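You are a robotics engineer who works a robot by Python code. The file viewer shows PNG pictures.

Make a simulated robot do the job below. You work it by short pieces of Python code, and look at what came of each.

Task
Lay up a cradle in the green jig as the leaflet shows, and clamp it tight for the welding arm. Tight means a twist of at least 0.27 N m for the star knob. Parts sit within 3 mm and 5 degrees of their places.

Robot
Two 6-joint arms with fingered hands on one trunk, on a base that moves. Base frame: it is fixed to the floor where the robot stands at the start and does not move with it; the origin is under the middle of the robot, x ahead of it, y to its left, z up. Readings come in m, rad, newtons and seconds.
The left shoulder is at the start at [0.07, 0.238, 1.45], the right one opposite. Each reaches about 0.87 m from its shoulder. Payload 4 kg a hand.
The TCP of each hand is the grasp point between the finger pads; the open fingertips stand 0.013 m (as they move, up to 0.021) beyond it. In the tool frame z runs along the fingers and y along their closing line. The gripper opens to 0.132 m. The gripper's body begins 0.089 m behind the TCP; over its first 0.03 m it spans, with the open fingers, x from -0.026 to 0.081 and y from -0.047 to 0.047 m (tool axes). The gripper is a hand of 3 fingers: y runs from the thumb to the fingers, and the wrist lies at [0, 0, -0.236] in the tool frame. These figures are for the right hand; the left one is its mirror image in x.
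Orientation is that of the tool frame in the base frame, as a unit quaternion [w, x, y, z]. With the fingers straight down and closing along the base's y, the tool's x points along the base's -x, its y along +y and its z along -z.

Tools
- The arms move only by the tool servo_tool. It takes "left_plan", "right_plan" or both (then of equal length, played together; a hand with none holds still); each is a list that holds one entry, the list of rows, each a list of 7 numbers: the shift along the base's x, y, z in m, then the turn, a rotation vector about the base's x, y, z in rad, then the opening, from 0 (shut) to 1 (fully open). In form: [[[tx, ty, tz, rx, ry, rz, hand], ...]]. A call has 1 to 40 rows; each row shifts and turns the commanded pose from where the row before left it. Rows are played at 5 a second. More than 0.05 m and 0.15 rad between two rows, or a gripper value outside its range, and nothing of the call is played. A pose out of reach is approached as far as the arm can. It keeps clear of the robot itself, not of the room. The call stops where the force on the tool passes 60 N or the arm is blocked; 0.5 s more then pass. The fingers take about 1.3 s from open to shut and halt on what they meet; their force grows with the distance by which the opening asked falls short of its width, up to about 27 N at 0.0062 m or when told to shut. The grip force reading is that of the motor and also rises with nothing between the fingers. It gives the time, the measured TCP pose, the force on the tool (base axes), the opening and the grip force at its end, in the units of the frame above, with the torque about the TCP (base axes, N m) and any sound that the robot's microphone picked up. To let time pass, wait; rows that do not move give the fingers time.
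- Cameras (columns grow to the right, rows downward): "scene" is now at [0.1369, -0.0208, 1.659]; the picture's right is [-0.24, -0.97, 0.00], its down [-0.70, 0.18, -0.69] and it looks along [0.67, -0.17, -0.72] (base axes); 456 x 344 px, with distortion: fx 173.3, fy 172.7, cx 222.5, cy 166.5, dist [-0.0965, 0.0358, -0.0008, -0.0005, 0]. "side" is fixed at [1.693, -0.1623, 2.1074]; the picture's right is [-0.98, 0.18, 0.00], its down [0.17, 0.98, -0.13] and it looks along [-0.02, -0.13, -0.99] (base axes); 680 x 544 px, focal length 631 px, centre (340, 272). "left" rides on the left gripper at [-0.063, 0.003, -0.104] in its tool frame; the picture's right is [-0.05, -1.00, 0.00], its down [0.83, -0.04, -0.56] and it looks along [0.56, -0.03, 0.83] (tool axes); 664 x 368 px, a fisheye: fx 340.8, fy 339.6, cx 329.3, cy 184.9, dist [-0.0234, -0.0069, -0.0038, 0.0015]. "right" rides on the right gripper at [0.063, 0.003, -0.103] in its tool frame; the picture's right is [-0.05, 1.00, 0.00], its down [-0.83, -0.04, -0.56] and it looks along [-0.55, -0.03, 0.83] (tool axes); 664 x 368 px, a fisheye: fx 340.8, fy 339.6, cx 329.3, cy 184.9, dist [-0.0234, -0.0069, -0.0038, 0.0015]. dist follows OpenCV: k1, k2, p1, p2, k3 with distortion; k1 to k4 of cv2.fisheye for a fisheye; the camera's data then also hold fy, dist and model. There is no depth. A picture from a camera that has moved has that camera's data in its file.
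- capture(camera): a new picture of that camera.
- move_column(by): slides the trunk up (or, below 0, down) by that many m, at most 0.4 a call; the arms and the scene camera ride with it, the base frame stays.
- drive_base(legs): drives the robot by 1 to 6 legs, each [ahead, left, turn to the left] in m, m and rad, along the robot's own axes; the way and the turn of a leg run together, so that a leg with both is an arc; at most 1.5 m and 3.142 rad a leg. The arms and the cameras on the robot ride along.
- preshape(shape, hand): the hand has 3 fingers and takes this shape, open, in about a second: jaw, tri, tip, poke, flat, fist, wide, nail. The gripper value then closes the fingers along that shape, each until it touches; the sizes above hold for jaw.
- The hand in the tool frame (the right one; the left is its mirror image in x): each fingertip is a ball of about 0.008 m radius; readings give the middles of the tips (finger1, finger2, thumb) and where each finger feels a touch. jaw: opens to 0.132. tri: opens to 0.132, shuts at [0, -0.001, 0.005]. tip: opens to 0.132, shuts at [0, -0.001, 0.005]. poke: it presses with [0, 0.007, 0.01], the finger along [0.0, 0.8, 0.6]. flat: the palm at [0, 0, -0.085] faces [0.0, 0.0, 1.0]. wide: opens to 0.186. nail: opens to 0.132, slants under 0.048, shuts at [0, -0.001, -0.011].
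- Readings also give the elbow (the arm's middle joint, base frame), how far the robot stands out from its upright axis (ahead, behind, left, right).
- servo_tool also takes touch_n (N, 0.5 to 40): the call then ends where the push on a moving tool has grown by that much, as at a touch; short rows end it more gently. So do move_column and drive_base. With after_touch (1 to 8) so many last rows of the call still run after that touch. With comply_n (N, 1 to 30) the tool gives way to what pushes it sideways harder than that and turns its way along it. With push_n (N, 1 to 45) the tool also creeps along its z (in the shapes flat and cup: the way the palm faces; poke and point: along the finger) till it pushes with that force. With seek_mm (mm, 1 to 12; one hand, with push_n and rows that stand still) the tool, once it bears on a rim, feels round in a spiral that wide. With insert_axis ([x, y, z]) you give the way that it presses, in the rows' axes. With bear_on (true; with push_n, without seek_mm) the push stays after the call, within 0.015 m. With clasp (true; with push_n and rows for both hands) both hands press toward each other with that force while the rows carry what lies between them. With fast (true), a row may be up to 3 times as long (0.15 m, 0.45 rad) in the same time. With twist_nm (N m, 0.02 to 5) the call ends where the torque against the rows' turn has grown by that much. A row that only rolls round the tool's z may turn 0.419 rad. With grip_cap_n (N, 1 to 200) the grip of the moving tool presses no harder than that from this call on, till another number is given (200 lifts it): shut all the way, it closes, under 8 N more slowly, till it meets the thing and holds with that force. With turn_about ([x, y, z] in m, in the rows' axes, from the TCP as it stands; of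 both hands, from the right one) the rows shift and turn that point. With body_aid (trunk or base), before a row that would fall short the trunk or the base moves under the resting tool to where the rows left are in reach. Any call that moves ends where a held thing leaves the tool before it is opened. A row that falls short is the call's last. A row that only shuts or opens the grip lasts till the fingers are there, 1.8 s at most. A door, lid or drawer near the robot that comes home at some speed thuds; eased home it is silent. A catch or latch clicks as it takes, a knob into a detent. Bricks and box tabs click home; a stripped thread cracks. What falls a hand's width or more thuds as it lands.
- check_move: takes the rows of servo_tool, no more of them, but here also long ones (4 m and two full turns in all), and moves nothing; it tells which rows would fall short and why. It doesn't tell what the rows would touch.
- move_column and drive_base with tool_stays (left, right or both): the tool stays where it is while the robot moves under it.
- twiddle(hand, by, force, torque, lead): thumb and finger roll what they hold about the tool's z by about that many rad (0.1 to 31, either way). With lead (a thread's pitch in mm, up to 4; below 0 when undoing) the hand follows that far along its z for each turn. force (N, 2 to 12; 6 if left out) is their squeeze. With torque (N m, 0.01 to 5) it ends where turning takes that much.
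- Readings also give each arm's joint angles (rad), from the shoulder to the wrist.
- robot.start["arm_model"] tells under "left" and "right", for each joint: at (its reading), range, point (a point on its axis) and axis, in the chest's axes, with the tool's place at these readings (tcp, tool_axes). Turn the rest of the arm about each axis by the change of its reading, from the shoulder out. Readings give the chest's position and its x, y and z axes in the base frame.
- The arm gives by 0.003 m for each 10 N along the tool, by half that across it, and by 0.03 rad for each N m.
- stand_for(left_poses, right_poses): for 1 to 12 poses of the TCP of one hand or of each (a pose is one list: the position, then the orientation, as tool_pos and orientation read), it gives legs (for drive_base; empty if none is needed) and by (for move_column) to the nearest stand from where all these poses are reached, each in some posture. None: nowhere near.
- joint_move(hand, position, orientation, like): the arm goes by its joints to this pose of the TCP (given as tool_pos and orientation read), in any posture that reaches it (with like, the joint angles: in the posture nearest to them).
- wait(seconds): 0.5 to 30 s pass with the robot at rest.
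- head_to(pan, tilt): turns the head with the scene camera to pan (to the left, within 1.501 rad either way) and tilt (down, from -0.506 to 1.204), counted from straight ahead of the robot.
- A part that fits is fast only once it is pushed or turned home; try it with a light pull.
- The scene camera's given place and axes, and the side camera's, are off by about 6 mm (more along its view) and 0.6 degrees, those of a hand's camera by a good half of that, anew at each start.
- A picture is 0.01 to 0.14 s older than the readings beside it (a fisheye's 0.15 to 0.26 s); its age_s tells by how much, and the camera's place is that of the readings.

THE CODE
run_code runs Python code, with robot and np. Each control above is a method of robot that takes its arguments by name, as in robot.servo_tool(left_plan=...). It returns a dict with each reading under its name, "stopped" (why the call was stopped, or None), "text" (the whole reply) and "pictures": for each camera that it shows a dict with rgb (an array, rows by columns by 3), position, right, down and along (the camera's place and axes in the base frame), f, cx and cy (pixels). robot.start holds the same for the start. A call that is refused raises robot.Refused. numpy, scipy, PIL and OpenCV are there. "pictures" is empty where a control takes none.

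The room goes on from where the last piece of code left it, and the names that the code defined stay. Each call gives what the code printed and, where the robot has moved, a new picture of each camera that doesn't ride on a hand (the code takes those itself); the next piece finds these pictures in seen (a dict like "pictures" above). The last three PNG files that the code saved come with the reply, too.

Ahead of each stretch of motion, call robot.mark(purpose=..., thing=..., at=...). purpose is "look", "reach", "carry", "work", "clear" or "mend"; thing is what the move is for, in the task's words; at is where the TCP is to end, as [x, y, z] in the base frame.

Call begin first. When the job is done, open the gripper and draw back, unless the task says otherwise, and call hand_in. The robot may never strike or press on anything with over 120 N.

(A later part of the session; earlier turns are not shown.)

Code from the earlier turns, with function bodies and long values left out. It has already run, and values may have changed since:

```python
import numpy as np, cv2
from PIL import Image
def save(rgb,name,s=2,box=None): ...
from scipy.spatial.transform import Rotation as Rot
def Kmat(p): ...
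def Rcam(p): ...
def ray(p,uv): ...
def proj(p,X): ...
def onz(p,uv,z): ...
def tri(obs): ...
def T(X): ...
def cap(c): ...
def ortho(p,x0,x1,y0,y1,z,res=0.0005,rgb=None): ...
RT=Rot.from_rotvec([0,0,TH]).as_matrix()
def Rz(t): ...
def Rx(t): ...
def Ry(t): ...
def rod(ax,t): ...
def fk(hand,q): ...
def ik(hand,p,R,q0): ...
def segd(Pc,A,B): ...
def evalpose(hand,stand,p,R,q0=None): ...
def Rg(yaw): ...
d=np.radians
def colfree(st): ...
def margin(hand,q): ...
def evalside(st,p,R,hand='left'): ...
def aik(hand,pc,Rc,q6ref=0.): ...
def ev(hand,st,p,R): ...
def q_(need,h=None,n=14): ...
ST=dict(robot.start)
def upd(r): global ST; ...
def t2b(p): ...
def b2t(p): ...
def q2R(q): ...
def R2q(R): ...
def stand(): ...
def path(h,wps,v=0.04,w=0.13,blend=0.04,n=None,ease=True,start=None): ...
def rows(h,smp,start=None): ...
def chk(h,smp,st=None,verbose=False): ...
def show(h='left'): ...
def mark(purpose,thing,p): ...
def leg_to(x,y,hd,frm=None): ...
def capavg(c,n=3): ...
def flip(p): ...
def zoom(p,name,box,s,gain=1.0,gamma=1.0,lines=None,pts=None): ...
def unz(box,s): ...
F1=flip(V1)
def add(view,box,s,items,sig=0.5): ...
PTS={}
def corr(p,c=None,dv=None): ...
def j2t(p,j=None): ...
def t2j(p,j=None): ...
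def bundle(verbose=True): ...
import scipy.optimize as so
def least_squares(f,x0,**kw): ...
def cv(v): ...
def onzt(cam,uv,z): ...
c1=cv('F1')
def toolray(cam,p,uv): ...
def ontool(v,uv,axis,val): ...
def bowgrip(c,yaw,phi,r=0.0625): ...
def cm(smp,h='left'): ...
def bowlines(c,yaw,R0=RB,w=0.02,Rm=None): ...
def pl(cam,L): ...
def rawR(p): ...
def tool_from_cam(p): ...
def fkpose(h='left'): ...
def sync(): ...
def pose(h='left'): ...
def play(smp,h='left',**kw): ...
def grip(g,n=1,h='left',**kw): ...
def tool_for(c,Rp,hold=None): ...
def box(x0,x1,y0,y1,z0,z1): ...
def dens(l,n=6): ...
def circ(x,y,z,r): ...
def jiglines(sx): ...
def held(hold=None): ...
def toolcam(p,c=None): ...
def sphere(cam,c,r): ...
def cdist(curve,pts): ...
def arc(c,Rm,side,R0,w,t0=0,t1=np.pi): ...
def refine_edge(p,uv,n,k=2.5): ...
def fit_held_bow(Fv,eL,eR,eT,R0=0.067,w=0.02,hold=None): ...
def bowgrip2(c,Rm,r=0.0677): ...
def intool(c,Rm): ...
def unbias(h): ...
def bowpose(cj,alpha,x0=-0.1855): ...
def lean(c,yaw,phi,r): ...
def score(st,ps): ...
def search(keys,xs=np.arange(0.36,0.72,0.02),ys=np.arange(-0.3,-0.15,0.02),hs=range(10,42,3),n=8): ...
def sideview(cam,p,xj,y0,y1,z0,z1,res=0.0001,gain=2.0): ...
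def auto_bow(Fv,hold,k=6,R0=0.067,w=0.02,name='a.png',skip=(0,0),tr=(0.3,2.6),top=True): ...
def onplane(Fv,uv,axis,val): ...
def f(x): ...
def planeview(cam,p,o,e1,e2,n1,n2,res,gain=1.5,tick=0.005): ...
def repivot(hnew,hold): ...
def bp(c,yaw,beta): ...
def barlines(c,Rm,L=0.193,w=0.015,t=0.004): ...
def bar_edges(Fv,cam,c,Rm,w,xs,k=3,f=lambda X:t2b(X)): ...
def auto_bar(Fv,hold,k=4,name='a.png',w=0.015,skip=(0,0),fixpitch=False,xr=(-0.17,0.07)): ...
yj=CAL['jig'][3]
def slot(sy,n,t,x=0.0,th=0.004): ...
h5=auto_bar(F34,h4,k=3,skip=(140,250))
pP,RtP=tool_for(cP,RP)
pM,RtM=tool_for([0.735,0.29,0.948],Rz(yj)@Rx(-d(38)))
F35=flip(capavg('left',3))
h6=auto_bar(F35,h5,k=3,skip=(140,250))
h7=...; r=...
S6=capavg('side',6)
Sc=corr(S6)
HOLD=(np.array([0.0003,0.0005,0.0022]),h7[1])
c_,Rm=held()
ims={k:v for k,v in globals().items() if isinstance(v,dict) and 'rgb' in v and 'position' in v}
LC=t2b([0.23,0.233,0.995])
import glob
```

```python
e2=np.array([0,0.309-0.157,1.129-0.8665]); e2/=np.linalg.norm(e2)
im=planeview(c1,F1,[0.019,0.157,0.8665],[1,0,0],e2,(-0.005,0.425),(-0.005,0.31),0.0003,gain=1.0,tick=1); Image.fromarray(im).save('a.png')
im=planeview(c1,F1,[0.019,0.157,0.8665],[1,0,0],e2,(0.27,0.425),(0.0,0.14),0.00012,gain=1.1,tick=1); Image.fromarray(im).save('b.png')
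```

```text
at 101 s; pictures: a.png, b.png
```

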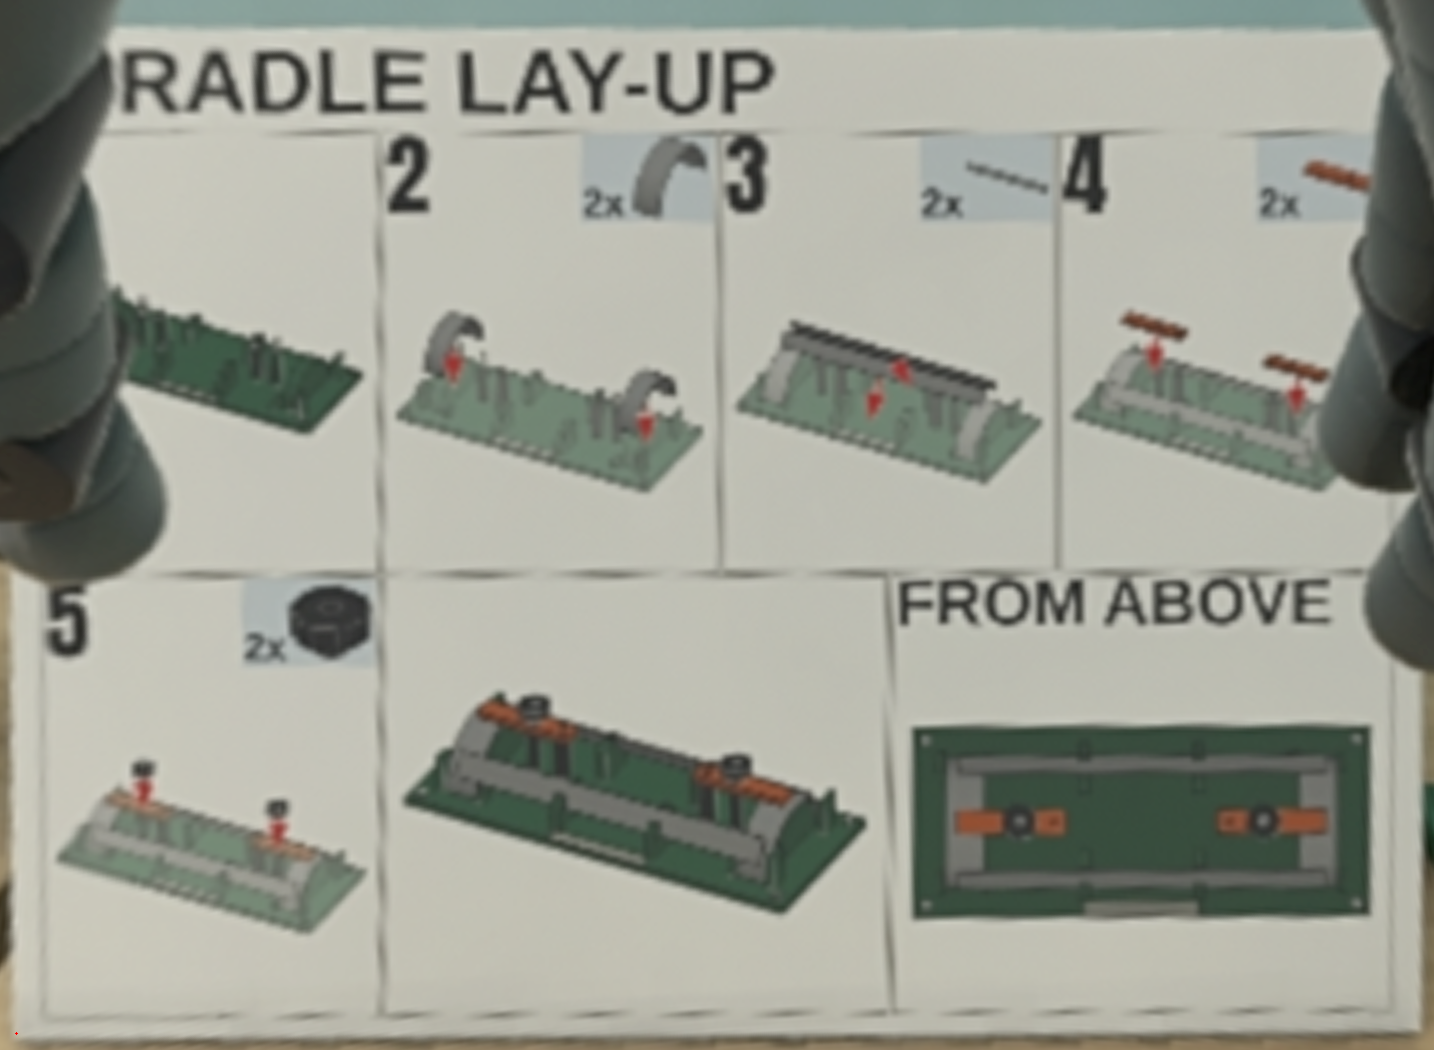

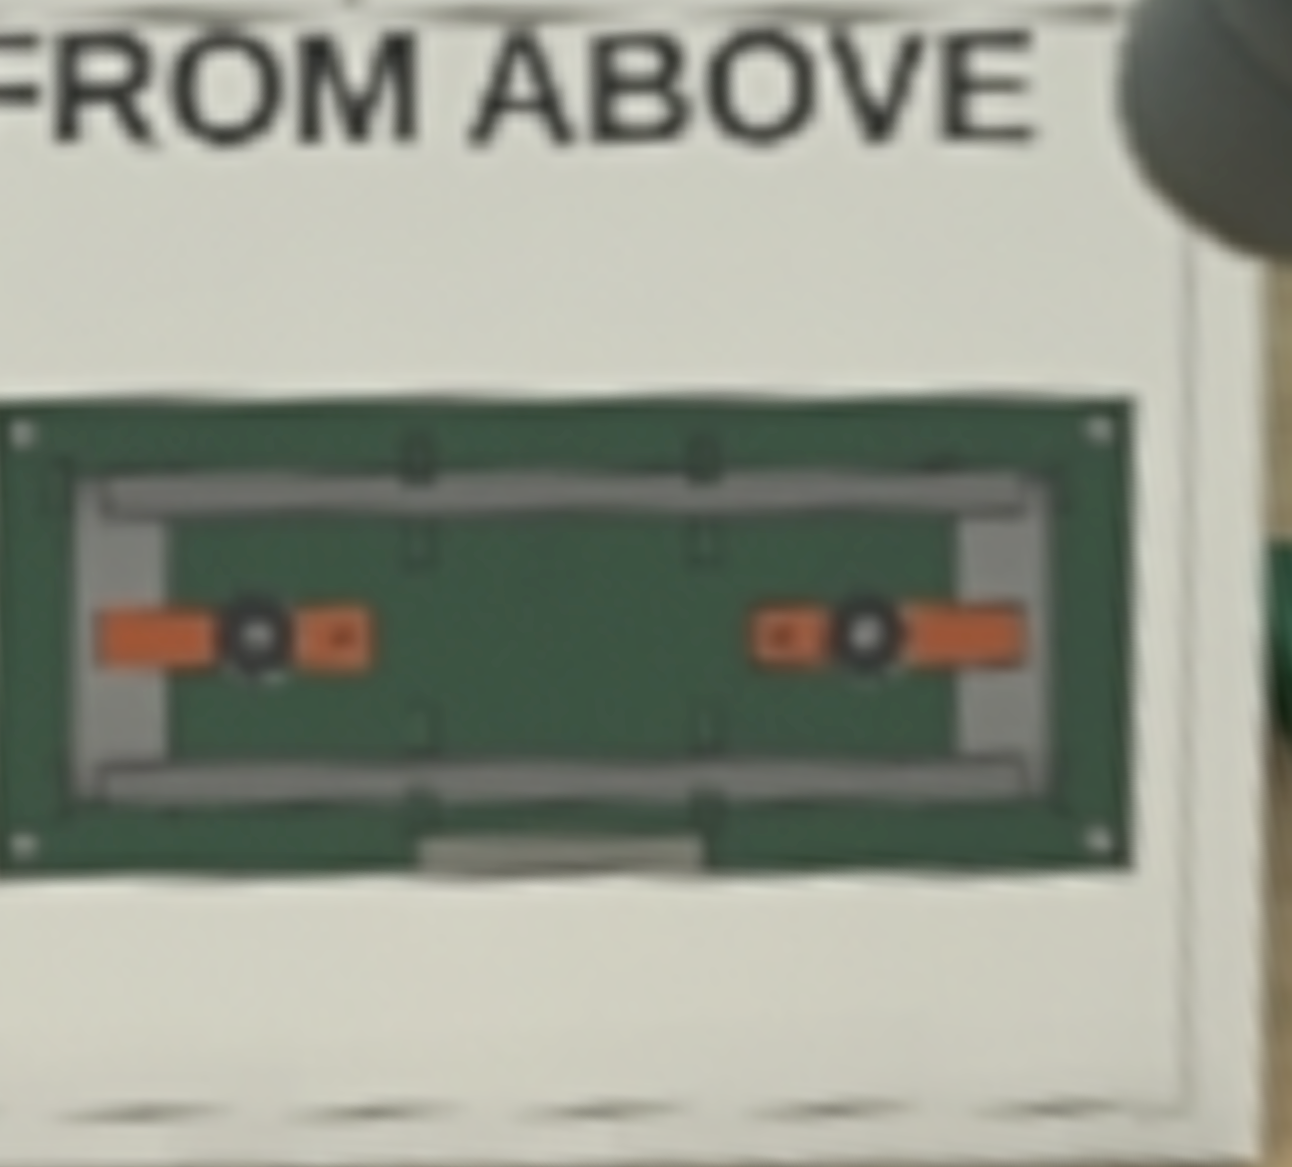

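```python
F36=flip(capavg('left',6)); cam=corr(F36)
def nt(sy,x,n,t): return np.array([x,0,0])+np.array([0,sy*np.sin(d(60)),0.5])*n+np.array([0,-sy*0.5,np.sin(d(60))])*t
def restlines(sy):
    L=[]
    for x in(-0.0655,-0.0545,0.0545,0.0655):
        L.append(np.array([nt(sy,x,*q) for q in[(0.067,0.012),(0.067,-0.0146),(0.072,-0.0146),(0.072,-0.004),(0.074,0.0)]]))
    return [j2t(dens(l)) for l in L]
zoom(F36,'a.png',(250,0,470,150),6,2.0,0.8)
zoom(F36,'b.png',(250,0,470,150),6,2.0,0.8,lines=pl(cam,jiglines(-1)+restlines(1)))
zoom(F36,'c.png',(240,300,540,368),4.5,2.0,0.8,lines=pl(cam,restlines(1)))
print({k:np.round(v,4).tolist() for k,v in PTS.items()})
```

```text
{'A_fl': [0.5906, 0.3331, 0.8789], 'A_fr': [0.9762, 0.3365, 0.8789], 'A_rl': [0.5905, 0.3622, 0.8799], 'A_rr': [0.9766, 0.3656, 0.8792], 'B_fl': [0.6028, 0.3871, 0.8797], 'B_fr': [0.9878, 0.3914, 0.8787], 'B_rl': [0.6026, 0.416, 0.8801], 'B_rr': [0.9875, 0.4189, 0.8796], 'b2_fl': [0.5847, 0.48, 0.8624], 'b2_fr': [0.7209, 0.4934, 0.8621], 'bolt': [0.2259, 0.0861, 0.0037], 'corner': [0.2388, 0.0991, -0.0], 'ffi': [0.1753, 0.0621, 0.0], 'ffo': [0.1956, 0.0628, 0.0], 'k2': [0.5305, 0.4101, 0.8847], 'lbi': [0.1567, 0.0728, 0.0], 'lbo': [0.1645, 0.0731, 0.0], 'lipi': [0.0544, 0.0675, 0.0408], 'lipo': [0.0657, 0.0678, 0.0405], 'lti': [0.1556, 0.0746, 0.0115], 'lto': [0.1628, 0.0739, 0.0106], 'pin': [0.0918, -0.0, 0.0805], 'rbi': [0.0551, 0.0307, 0.0], 'rbo': [0.0657, 0.031, -0.0], 'rti': [0.0544, 0.0302, 0.0397], 'rto': [0.0658, 0.0303, 0.0399], 's1_h': [0.4121, 0.4256, 0.8715], 's1_n1': [0.4523, 0.3722, 0.8723], 's1_n2': [0.4675, 0.3897, 0.8704], 's2_n1': [0.4281, 0.5442, 0.8723], 'seati': [0.0545, 0.0541, 0.0451], 'seato': [0.0656, 0.0525, 0.0429], 'sh': [0.092, -0.0, 0.0675], 'stand_r': [0.4402, 0.3491, 0.8642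], 'stud': [0.128, 0.0, 0.0937], 'tbi': [0.2068, 0.073, 0.0], 'tbo': [0.2154, 0.0732, 0.0], 'tto': [0.2145, 0.0732, 0.0449], 'b1_r1': [0.2098, 0.3978, 0.8621], 'b1_r2': [0.2264, 0.4337, 0.8627], 's1_p': [0.3862, 0.4503, 0.8715], 's2_h': [0.3632, 0.5245, 0.8713], 's2_p': [0.3309, 0.5085, 0.8715], 'lni': [0.1556, 0.0532, 0.0], 'lno': [0.1639, 0.0529, 0.0], 'k1': [0.098, 0.0949, 0.8852], 'rei': [0.0554, 0.0835, -0.0], 'reo': [0.0655, 0.0836, -0.0]}
at 101 s; pictures: a.png, b.png, c.png
```

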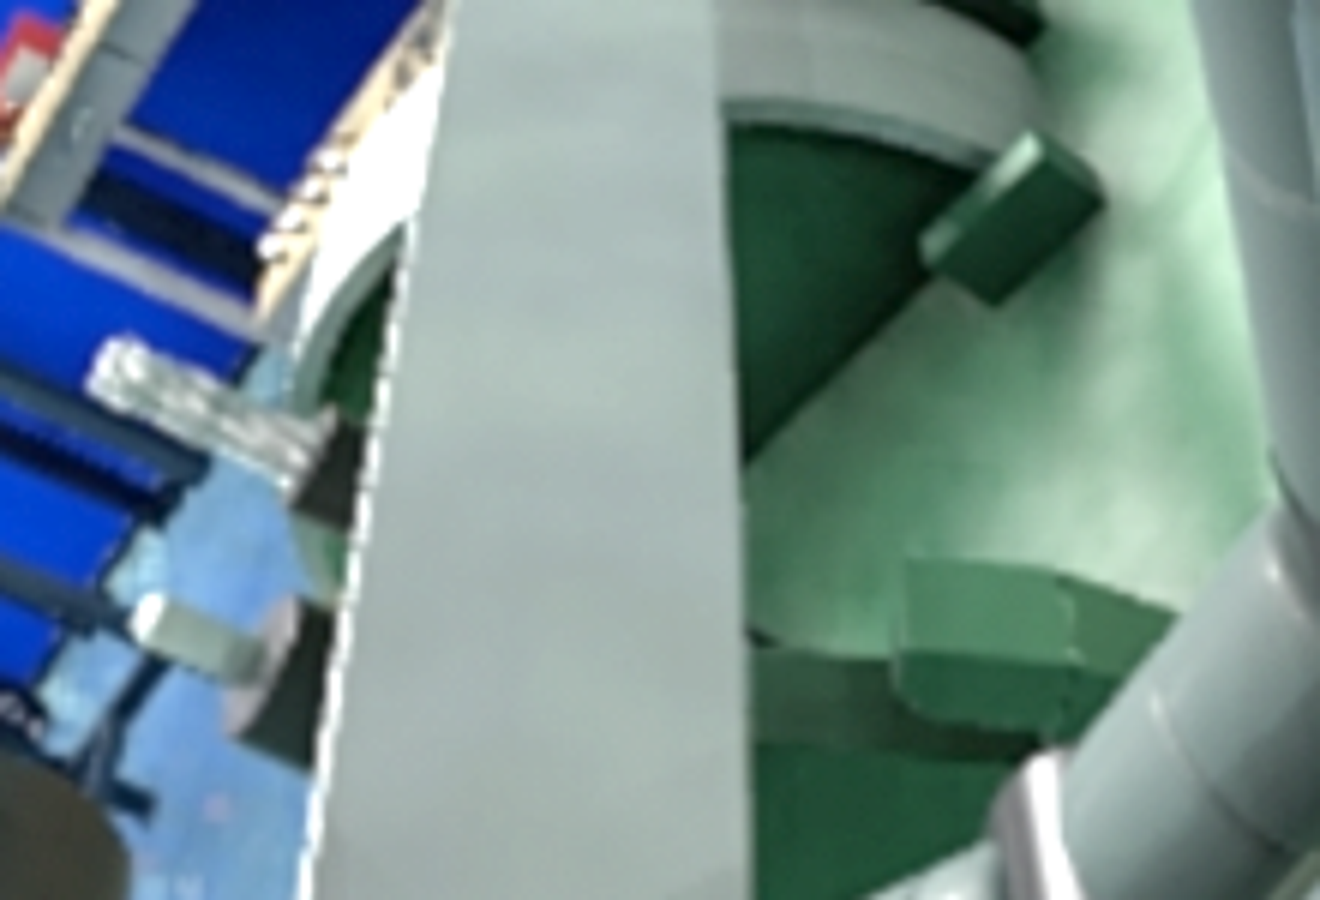

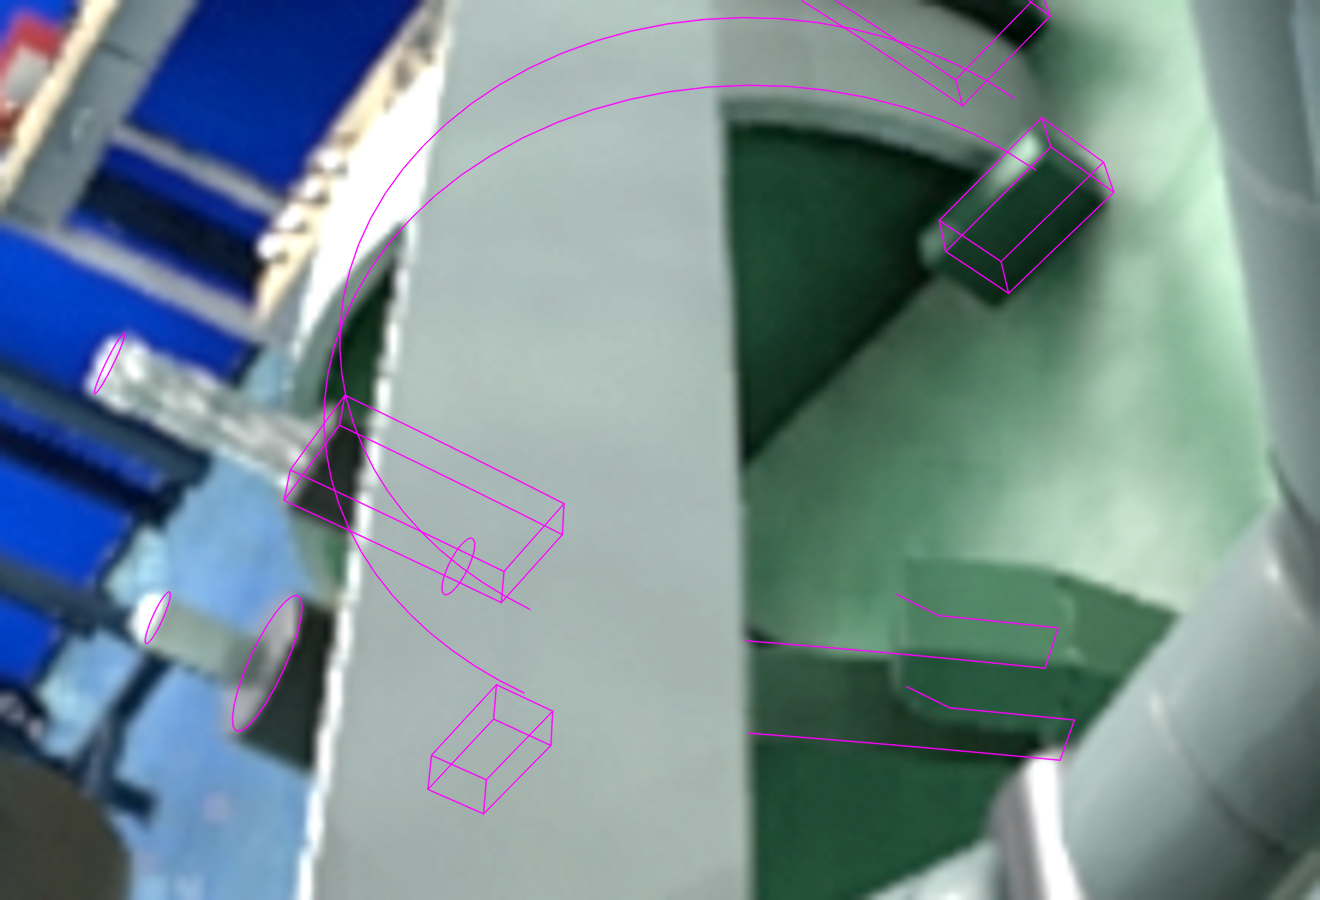

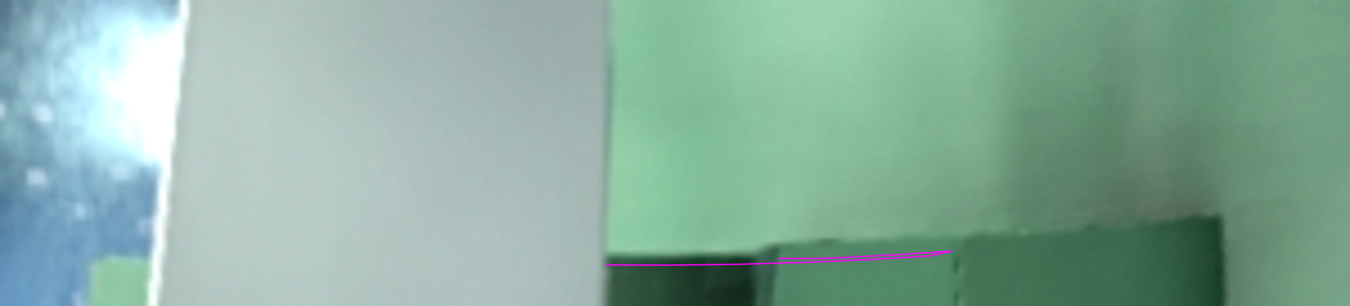

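```python
def pnp(Fv,items,sp=0.0015,sr=0.003,verbose=True):
    """items: (jig point, uv) -> refined tool pose in the table frame"""
    X=j2t(np.array([i[0] for i in items])); U=np.array([i[1] for i in items])
    def f(x): return np.r_[((proj(corr(Fv,dv=x),t2b(X))-U)/0.6).ravel(),x[:3]/sp,x[3:]/sr]
    s=so.least_squares(f,np.zeros(6),x_scale=0.001,loss='soft_l1',f_scale=2)
    dp=RT.T@s.x[:3]; dr=RT.T@s.x[3:]; sd=np.sqrt(np.diag(np.linalg.inv(s.jac.T@s.jac)))
    if verbose: print('dp mm',(dp*1000).round(1),'dr mrad',(dr*1000).round(1),'res',(s.fun[:-6]*0.6).round(1),'sd',(sd*1000).round(1))
    return dp,dr,s.x
u=unz((250,0),6); u2=unz((240,300),4.5)
it=[((-0.128,0,0.0937),u(107,364)),((-0.092,0,0.0805),u(147,618)),((-0.092,0,0.0675),u(262,663)),((-0.1565,0.073,0),u(1105,201)),((-0.1562,0.0532,0),u(997,305)),((-0.1635,0.0737,0.0105),u(1030,130)),((0.0548,0.0835,0),u2(1221,216)),((0.0546,0.0302,0.0398),u2(92,259))]
dp,dr,dv=pnp(F36,it)
p,R=pose(); print('cam tp vs pose',(b2t(F36['tp'])-p)*1000)
cam=corr(F36,dv=dv); tc=toolcam(F36)
Rt=RT.T@Rcam(cam)@Rcam(tc).T; pt=b2t(cam['position'])-Rt@tc['position']; print((pt-p)*1000,Rot.from_matrix(Rt@R.T).as_rotvec()*1000)
def nts(c,Rm,sy,th=0.004):
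    nv=np.array([0,sy*np.sin(d(60)),0.5]); tv=np.array([0,-sy*0.5,np.sin(d(60))])
    for x in(-0.185,0,0.185):
        q=t2j(c+Rm@[x,0,-th/2]); print('   x %.4f n %.4f t %.4f'%(q[0],q@nv,q@tv))
nts(pt+Rt@HOLD[0],Rt@HOLD[1],1)
zoom(F36,'b.png',(250,0,470,150),6,2.0,0.8,lines=pl(cam,jiglines(-1)+restlines(1)))
```

```text
dp mm [ 1.6  1.8 -1.5] dr mrad [-0.9 11.1 -1.7] res [-0.1  0.3  0.5 -0.5 -0.7 -0.1 -0.9  0.2  0.1 -0.5  0.4 -0.6 -1.1  0.1 82.4  0.5] sd [0.3 0.3 0.6 2.9 5.1 2.3]
cam tp vs pose [-0.9015 -0.957   1.2407]
[ 1.5881  1.7717 -1.4772] [-0.8848 11.0581 -1.6878]
   x -0.1842 n 0.0818 t 0.0288
   x 0.0008 n 0.0817 t 0.0273
   x 0.1858 n 0.0816 t 0.0259
at 101 s; pictures: b.png
```

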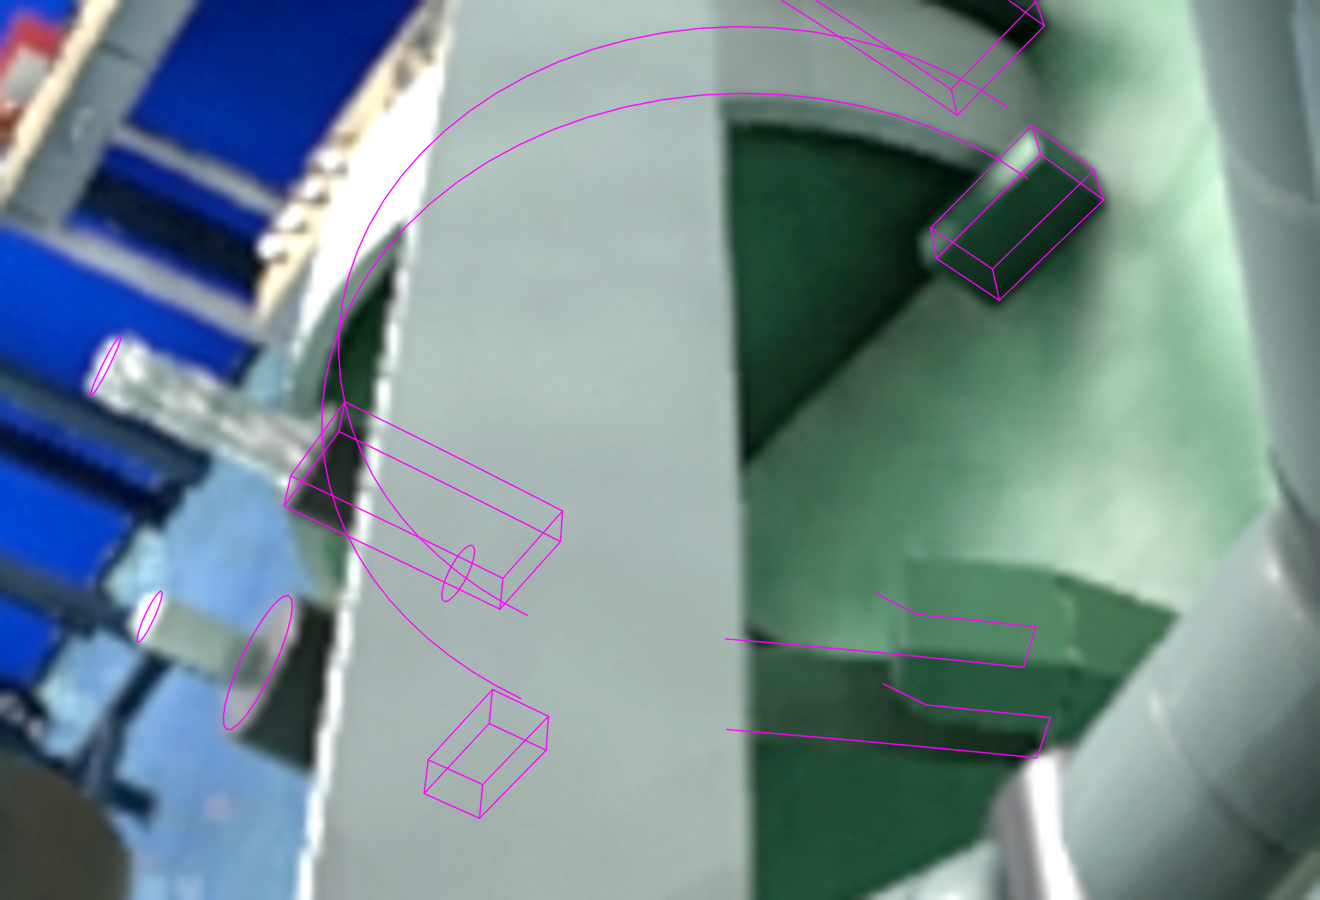

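```python
it2=it[:-1]+[((-0.0544,0.0675,0.0406),u(898,657)),((-0.0657,0.0675,0.0406),u(908,560)),((0.0544,0.0675,0.0406),u2(779,244))]
print(proj(corr(F36),t2b(j2t([0.0546,-0.0302,0.0398]))),u2(92,259))
dp,dr,dv=pnp(F36,it2)
def refined(Fv,dv):
    cam=corr(Fv,dv=dv); tc=toolcam(Fv); Rt=RT.T@Rcam(cam)@Rcam(tc).T; return b2t(cam['position'])-Rt@tc['position'],Rt
pt,Rt=refined(F36,dv); print((pt-p)*1000,Rot.from_matrix(Rt@R.T).as_rotvec()*1000)
nts(pt+Rt@HOLD[0],Rt@HOLD[1],1); nts(*held(),1)
zoom(F36,'b.png',(250,0,470,150),6,2.0,0.8,lines=pl(corr(F36,dv=dv),jiglines(-1)+restlines(1)))
```

```text
[[287.0006 360.4795]] (259.94444444444446, 357.05555555555554)
dp mm [0.6 1.3 1.3] dr mrad [11.3 -4.7  1.1] res [ 0.1  0.3  1.5  0.1  0.3  0.5 -0.5  0.4  0.3 -0.5  0.9 -0.5  2.4 -0.2 -0.3 -0.4 -3.7  0.1 -0.9  0.3] sd [0.3 0.2 0.3 2.9 2.8 2. ]
[0.6496 1.3637 1.2691] [11.2988 -4.7143  1.1028]
   x -0.1851 n 0.0809 t 0.0290
   x -0.0001 n 0.0827 t 0.0299
   x 0.1849 n 0.0846 t 0.0308
   x -0.1858 n 0.0797 t 0.0293
   x -0.0008 n 0.0809 t 0.0295
   x 0.1842 n 0.0821 t 0.0297
at 101 s; pictures: b.png
```

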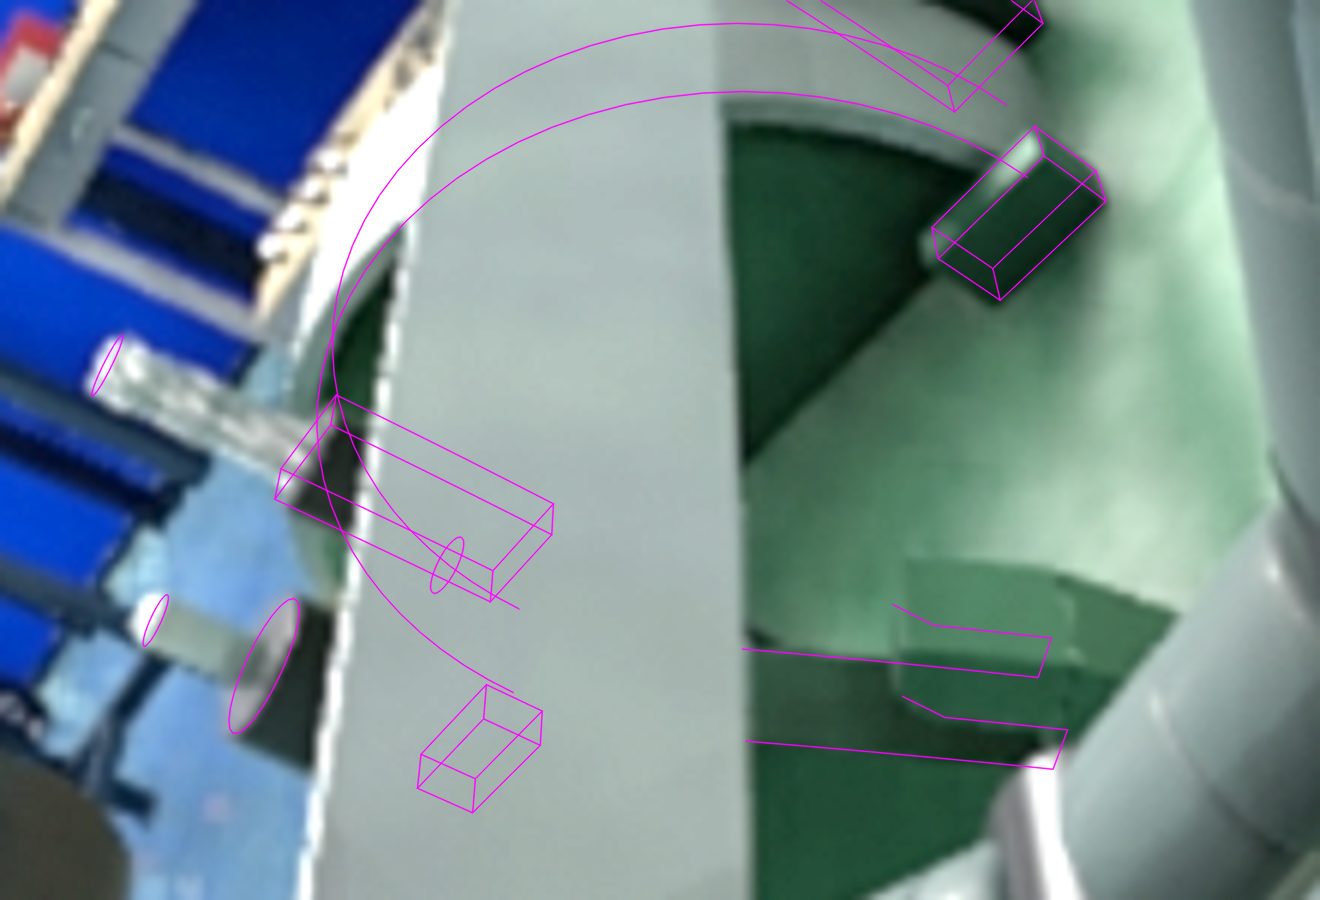

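```python
nv=Rz(yj)@np.array([0,np.sin(d(60)),0.5]); tv=Rz(yj)@np.array([0,-0.5,np.sin(d(60))])
p,R=pose(); R1=Rot.from_rotvec(-0.007*tv).as_matrix()@R
pa=p-0.0128*nv-0.009*tv; pb=pa-0.0215*tv
smp=path('left',[(pa,R1,0.1)],n=4,ease=False)+path('left',[(pb,R1,0.1)],n=7,ease=False,start=(pa,R1))
chk('left',smp)
r=play(smp,touch_n=2.5)
F=RT.T@np.array(ST['left_force']); print('Fn %.1f Ft %.1f'%(F@nv,F@tv))
F37=flip(capavg('left',4)); h8=auto_bar(F37,HOLD,k=3,skip=(140,250)); nts(*held(),1)
zoom(F37,'b.png',(130,0,530,368),3.2,1.8,0.8,lines=pl(corr(F37),jiglines(-1)+restlines(1)))
```

```text
left rows 11 min margin 0.12 min leaflet clearance 0.074 q6 0.65 0.78 max dq 0.03
t 102.6 stop: stopped in row 6 (left hand): the force on the tool changed by as much as was asked; the commanded pose now lies on the row's line, as far along as the tool got | p [0.7196 0.214  0.9268] rpy [-58.03  -0.11   0.82] F [-0.1204  3.1883 -2.6   ] T [ 0.0608  0.0174 -0.02  ] gap 0.0286 grip 21.6 zc 1.4294
   err to aim mm [-0.1 -9.9 18.5] deg [-0.03 -0.19 -0.1 ] | reading-cam [ 0.3 -2.1 -0. ]
    ['left_touch: [[-0.0106, 0.0159, 0.0038], [0.0118, 0.0163, 0.0041], [0.0004, -0.0134, 0.0027]]', "stopped in row 6 (left hand): the force on the tool changed by as much as was asked; the commanded pose now lies on the row's line, as far along as the tool got"]
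Fn 1.5 Ft -3.8
top centre in tool [0.0003 0.0007 0.0022] long axis [-0.9994 -0.0081  0.0323] rms 0.58
   x -0.1860 n 0.0689 t 0.0191
   x -0.0010 n 0.0688 t 0.0199
   x 0.1840 n 0.0688 t 0.0208
at 103 s; pictures: scene, side, a.png, b.png
```

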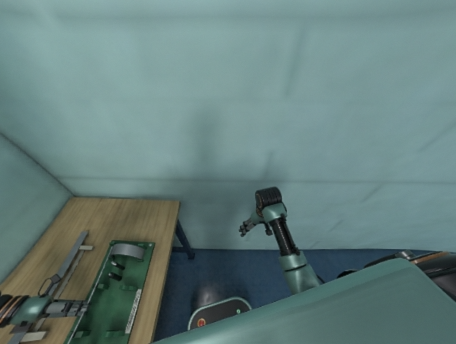

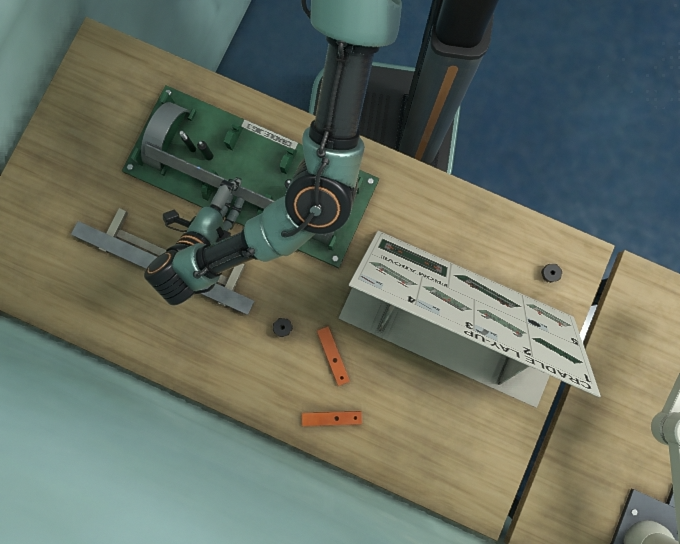

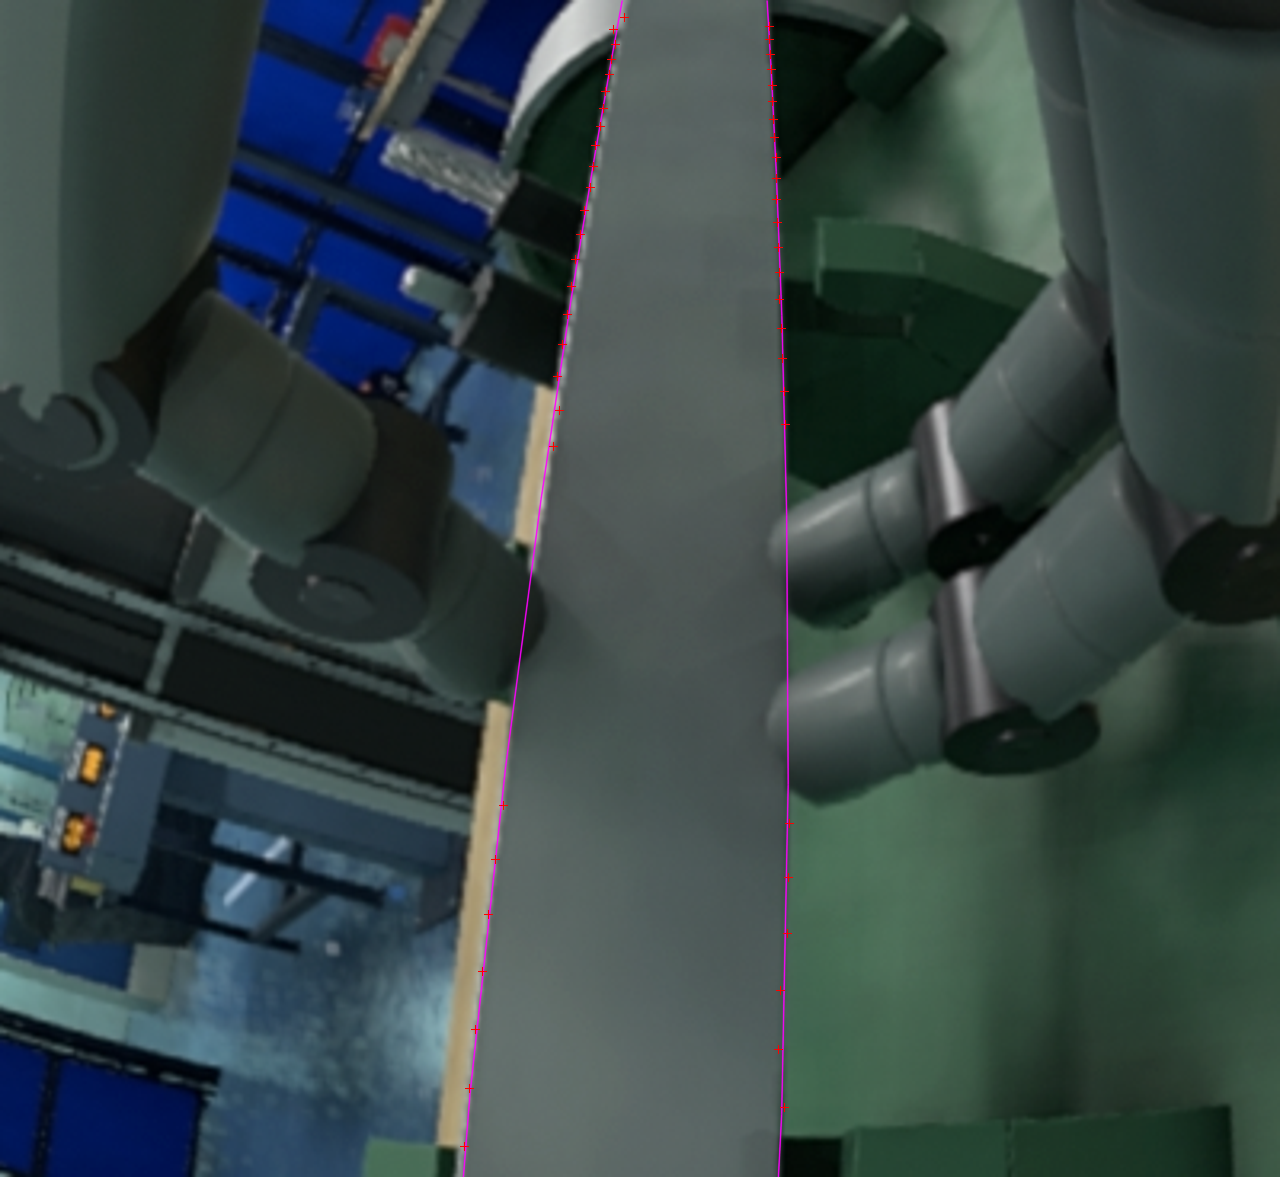

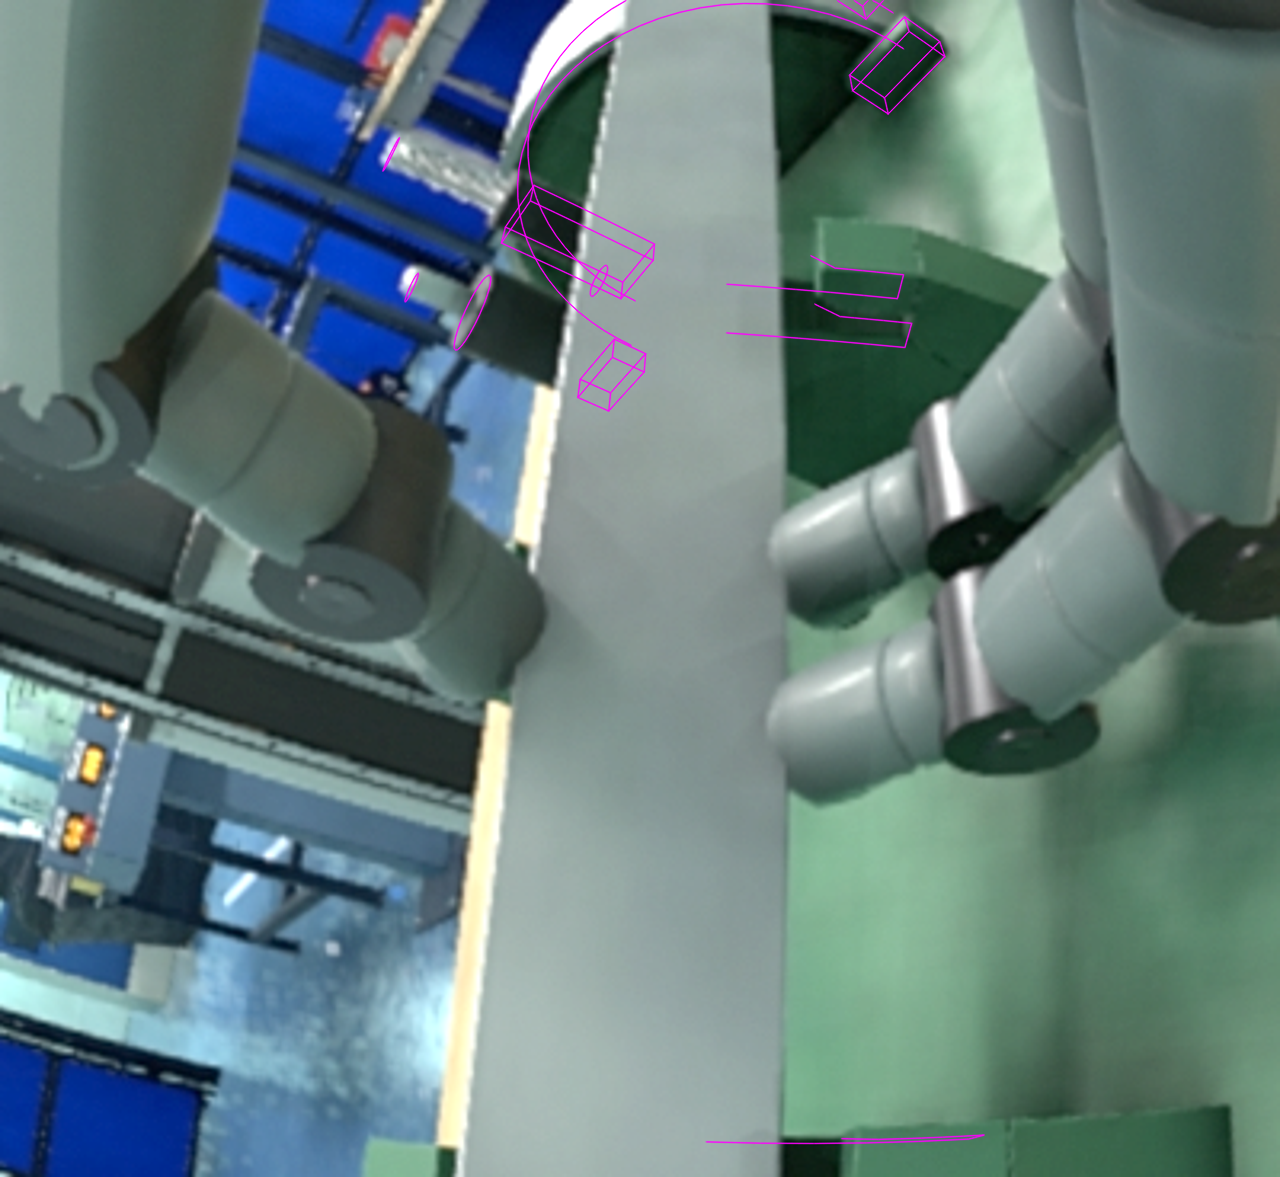

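```python
p,R=pose()
pa=p+0.0008*nv-0.002*tv; pb=pa-0.0195*tv
smp=path('left',[(pa,R,0.1)],n=1,ease=False)+path('left',[(pb,R,0.1)],n=7,ease=False,start=(pa,R))
r=play(smp,touch_n=3.5)
F=RT.T@np.array(ST['left_force']); print('Fn %.1f Ft %.1f'%(F@nv,F@tv))
F38=flip(capavg('left',4)); h9=auto_bar(F38,HOLD,k=3,skip=(140,250)); nts(*held(),1)
zoom(F38,'b.png',(130,0,530,368),3.2,1.8,0.8)
S7=capavg('side',6); Sc=corr(S7); cF,RF=slot(1,0.069,0.0004)
zoom(S7,'c.png',(115,110,255,220),9,1.5,0.85,lines=pl(Sc,barlines(cF,RF,L=0.19275)))
```

```text
t 104.5 stop: None | p [0.721  0.2244 0.9105] rpy [-58.17  -0.14   0.77] F [-0.0783 -0.417  -1.6   ] T [ 0.0195 -0.0109  0.    ] gap 0.0286 grip 22.2 zc 1.4295
   err to aim mm [ 1.5 -1.1  1.9] deg [-0.15 -0.03 -0.05] | reading-cam [-1.7 -2.4  0.1]
    ['left_touch: [[-0.0104, 0.0163, 0.0041], [0.0116, 0.0163, 0.0043], [0.0001, -0.014, 0.0026]]']
Fn -1.2 Ft -1.2
top centre in tool [ 0.0003  0.0004 -0.0008] long axis [-0.9999 -0.0116 -0.0025] rms 0.64
   x -0.1845 n 0.0698 t -0.0004
   x 0.0005 n 0.0696 t 0.0007
   x 0.1855 n 0.0695 t 0.0017
at 104 s; pictures: scene, side, a.png, b.png, c.png
```

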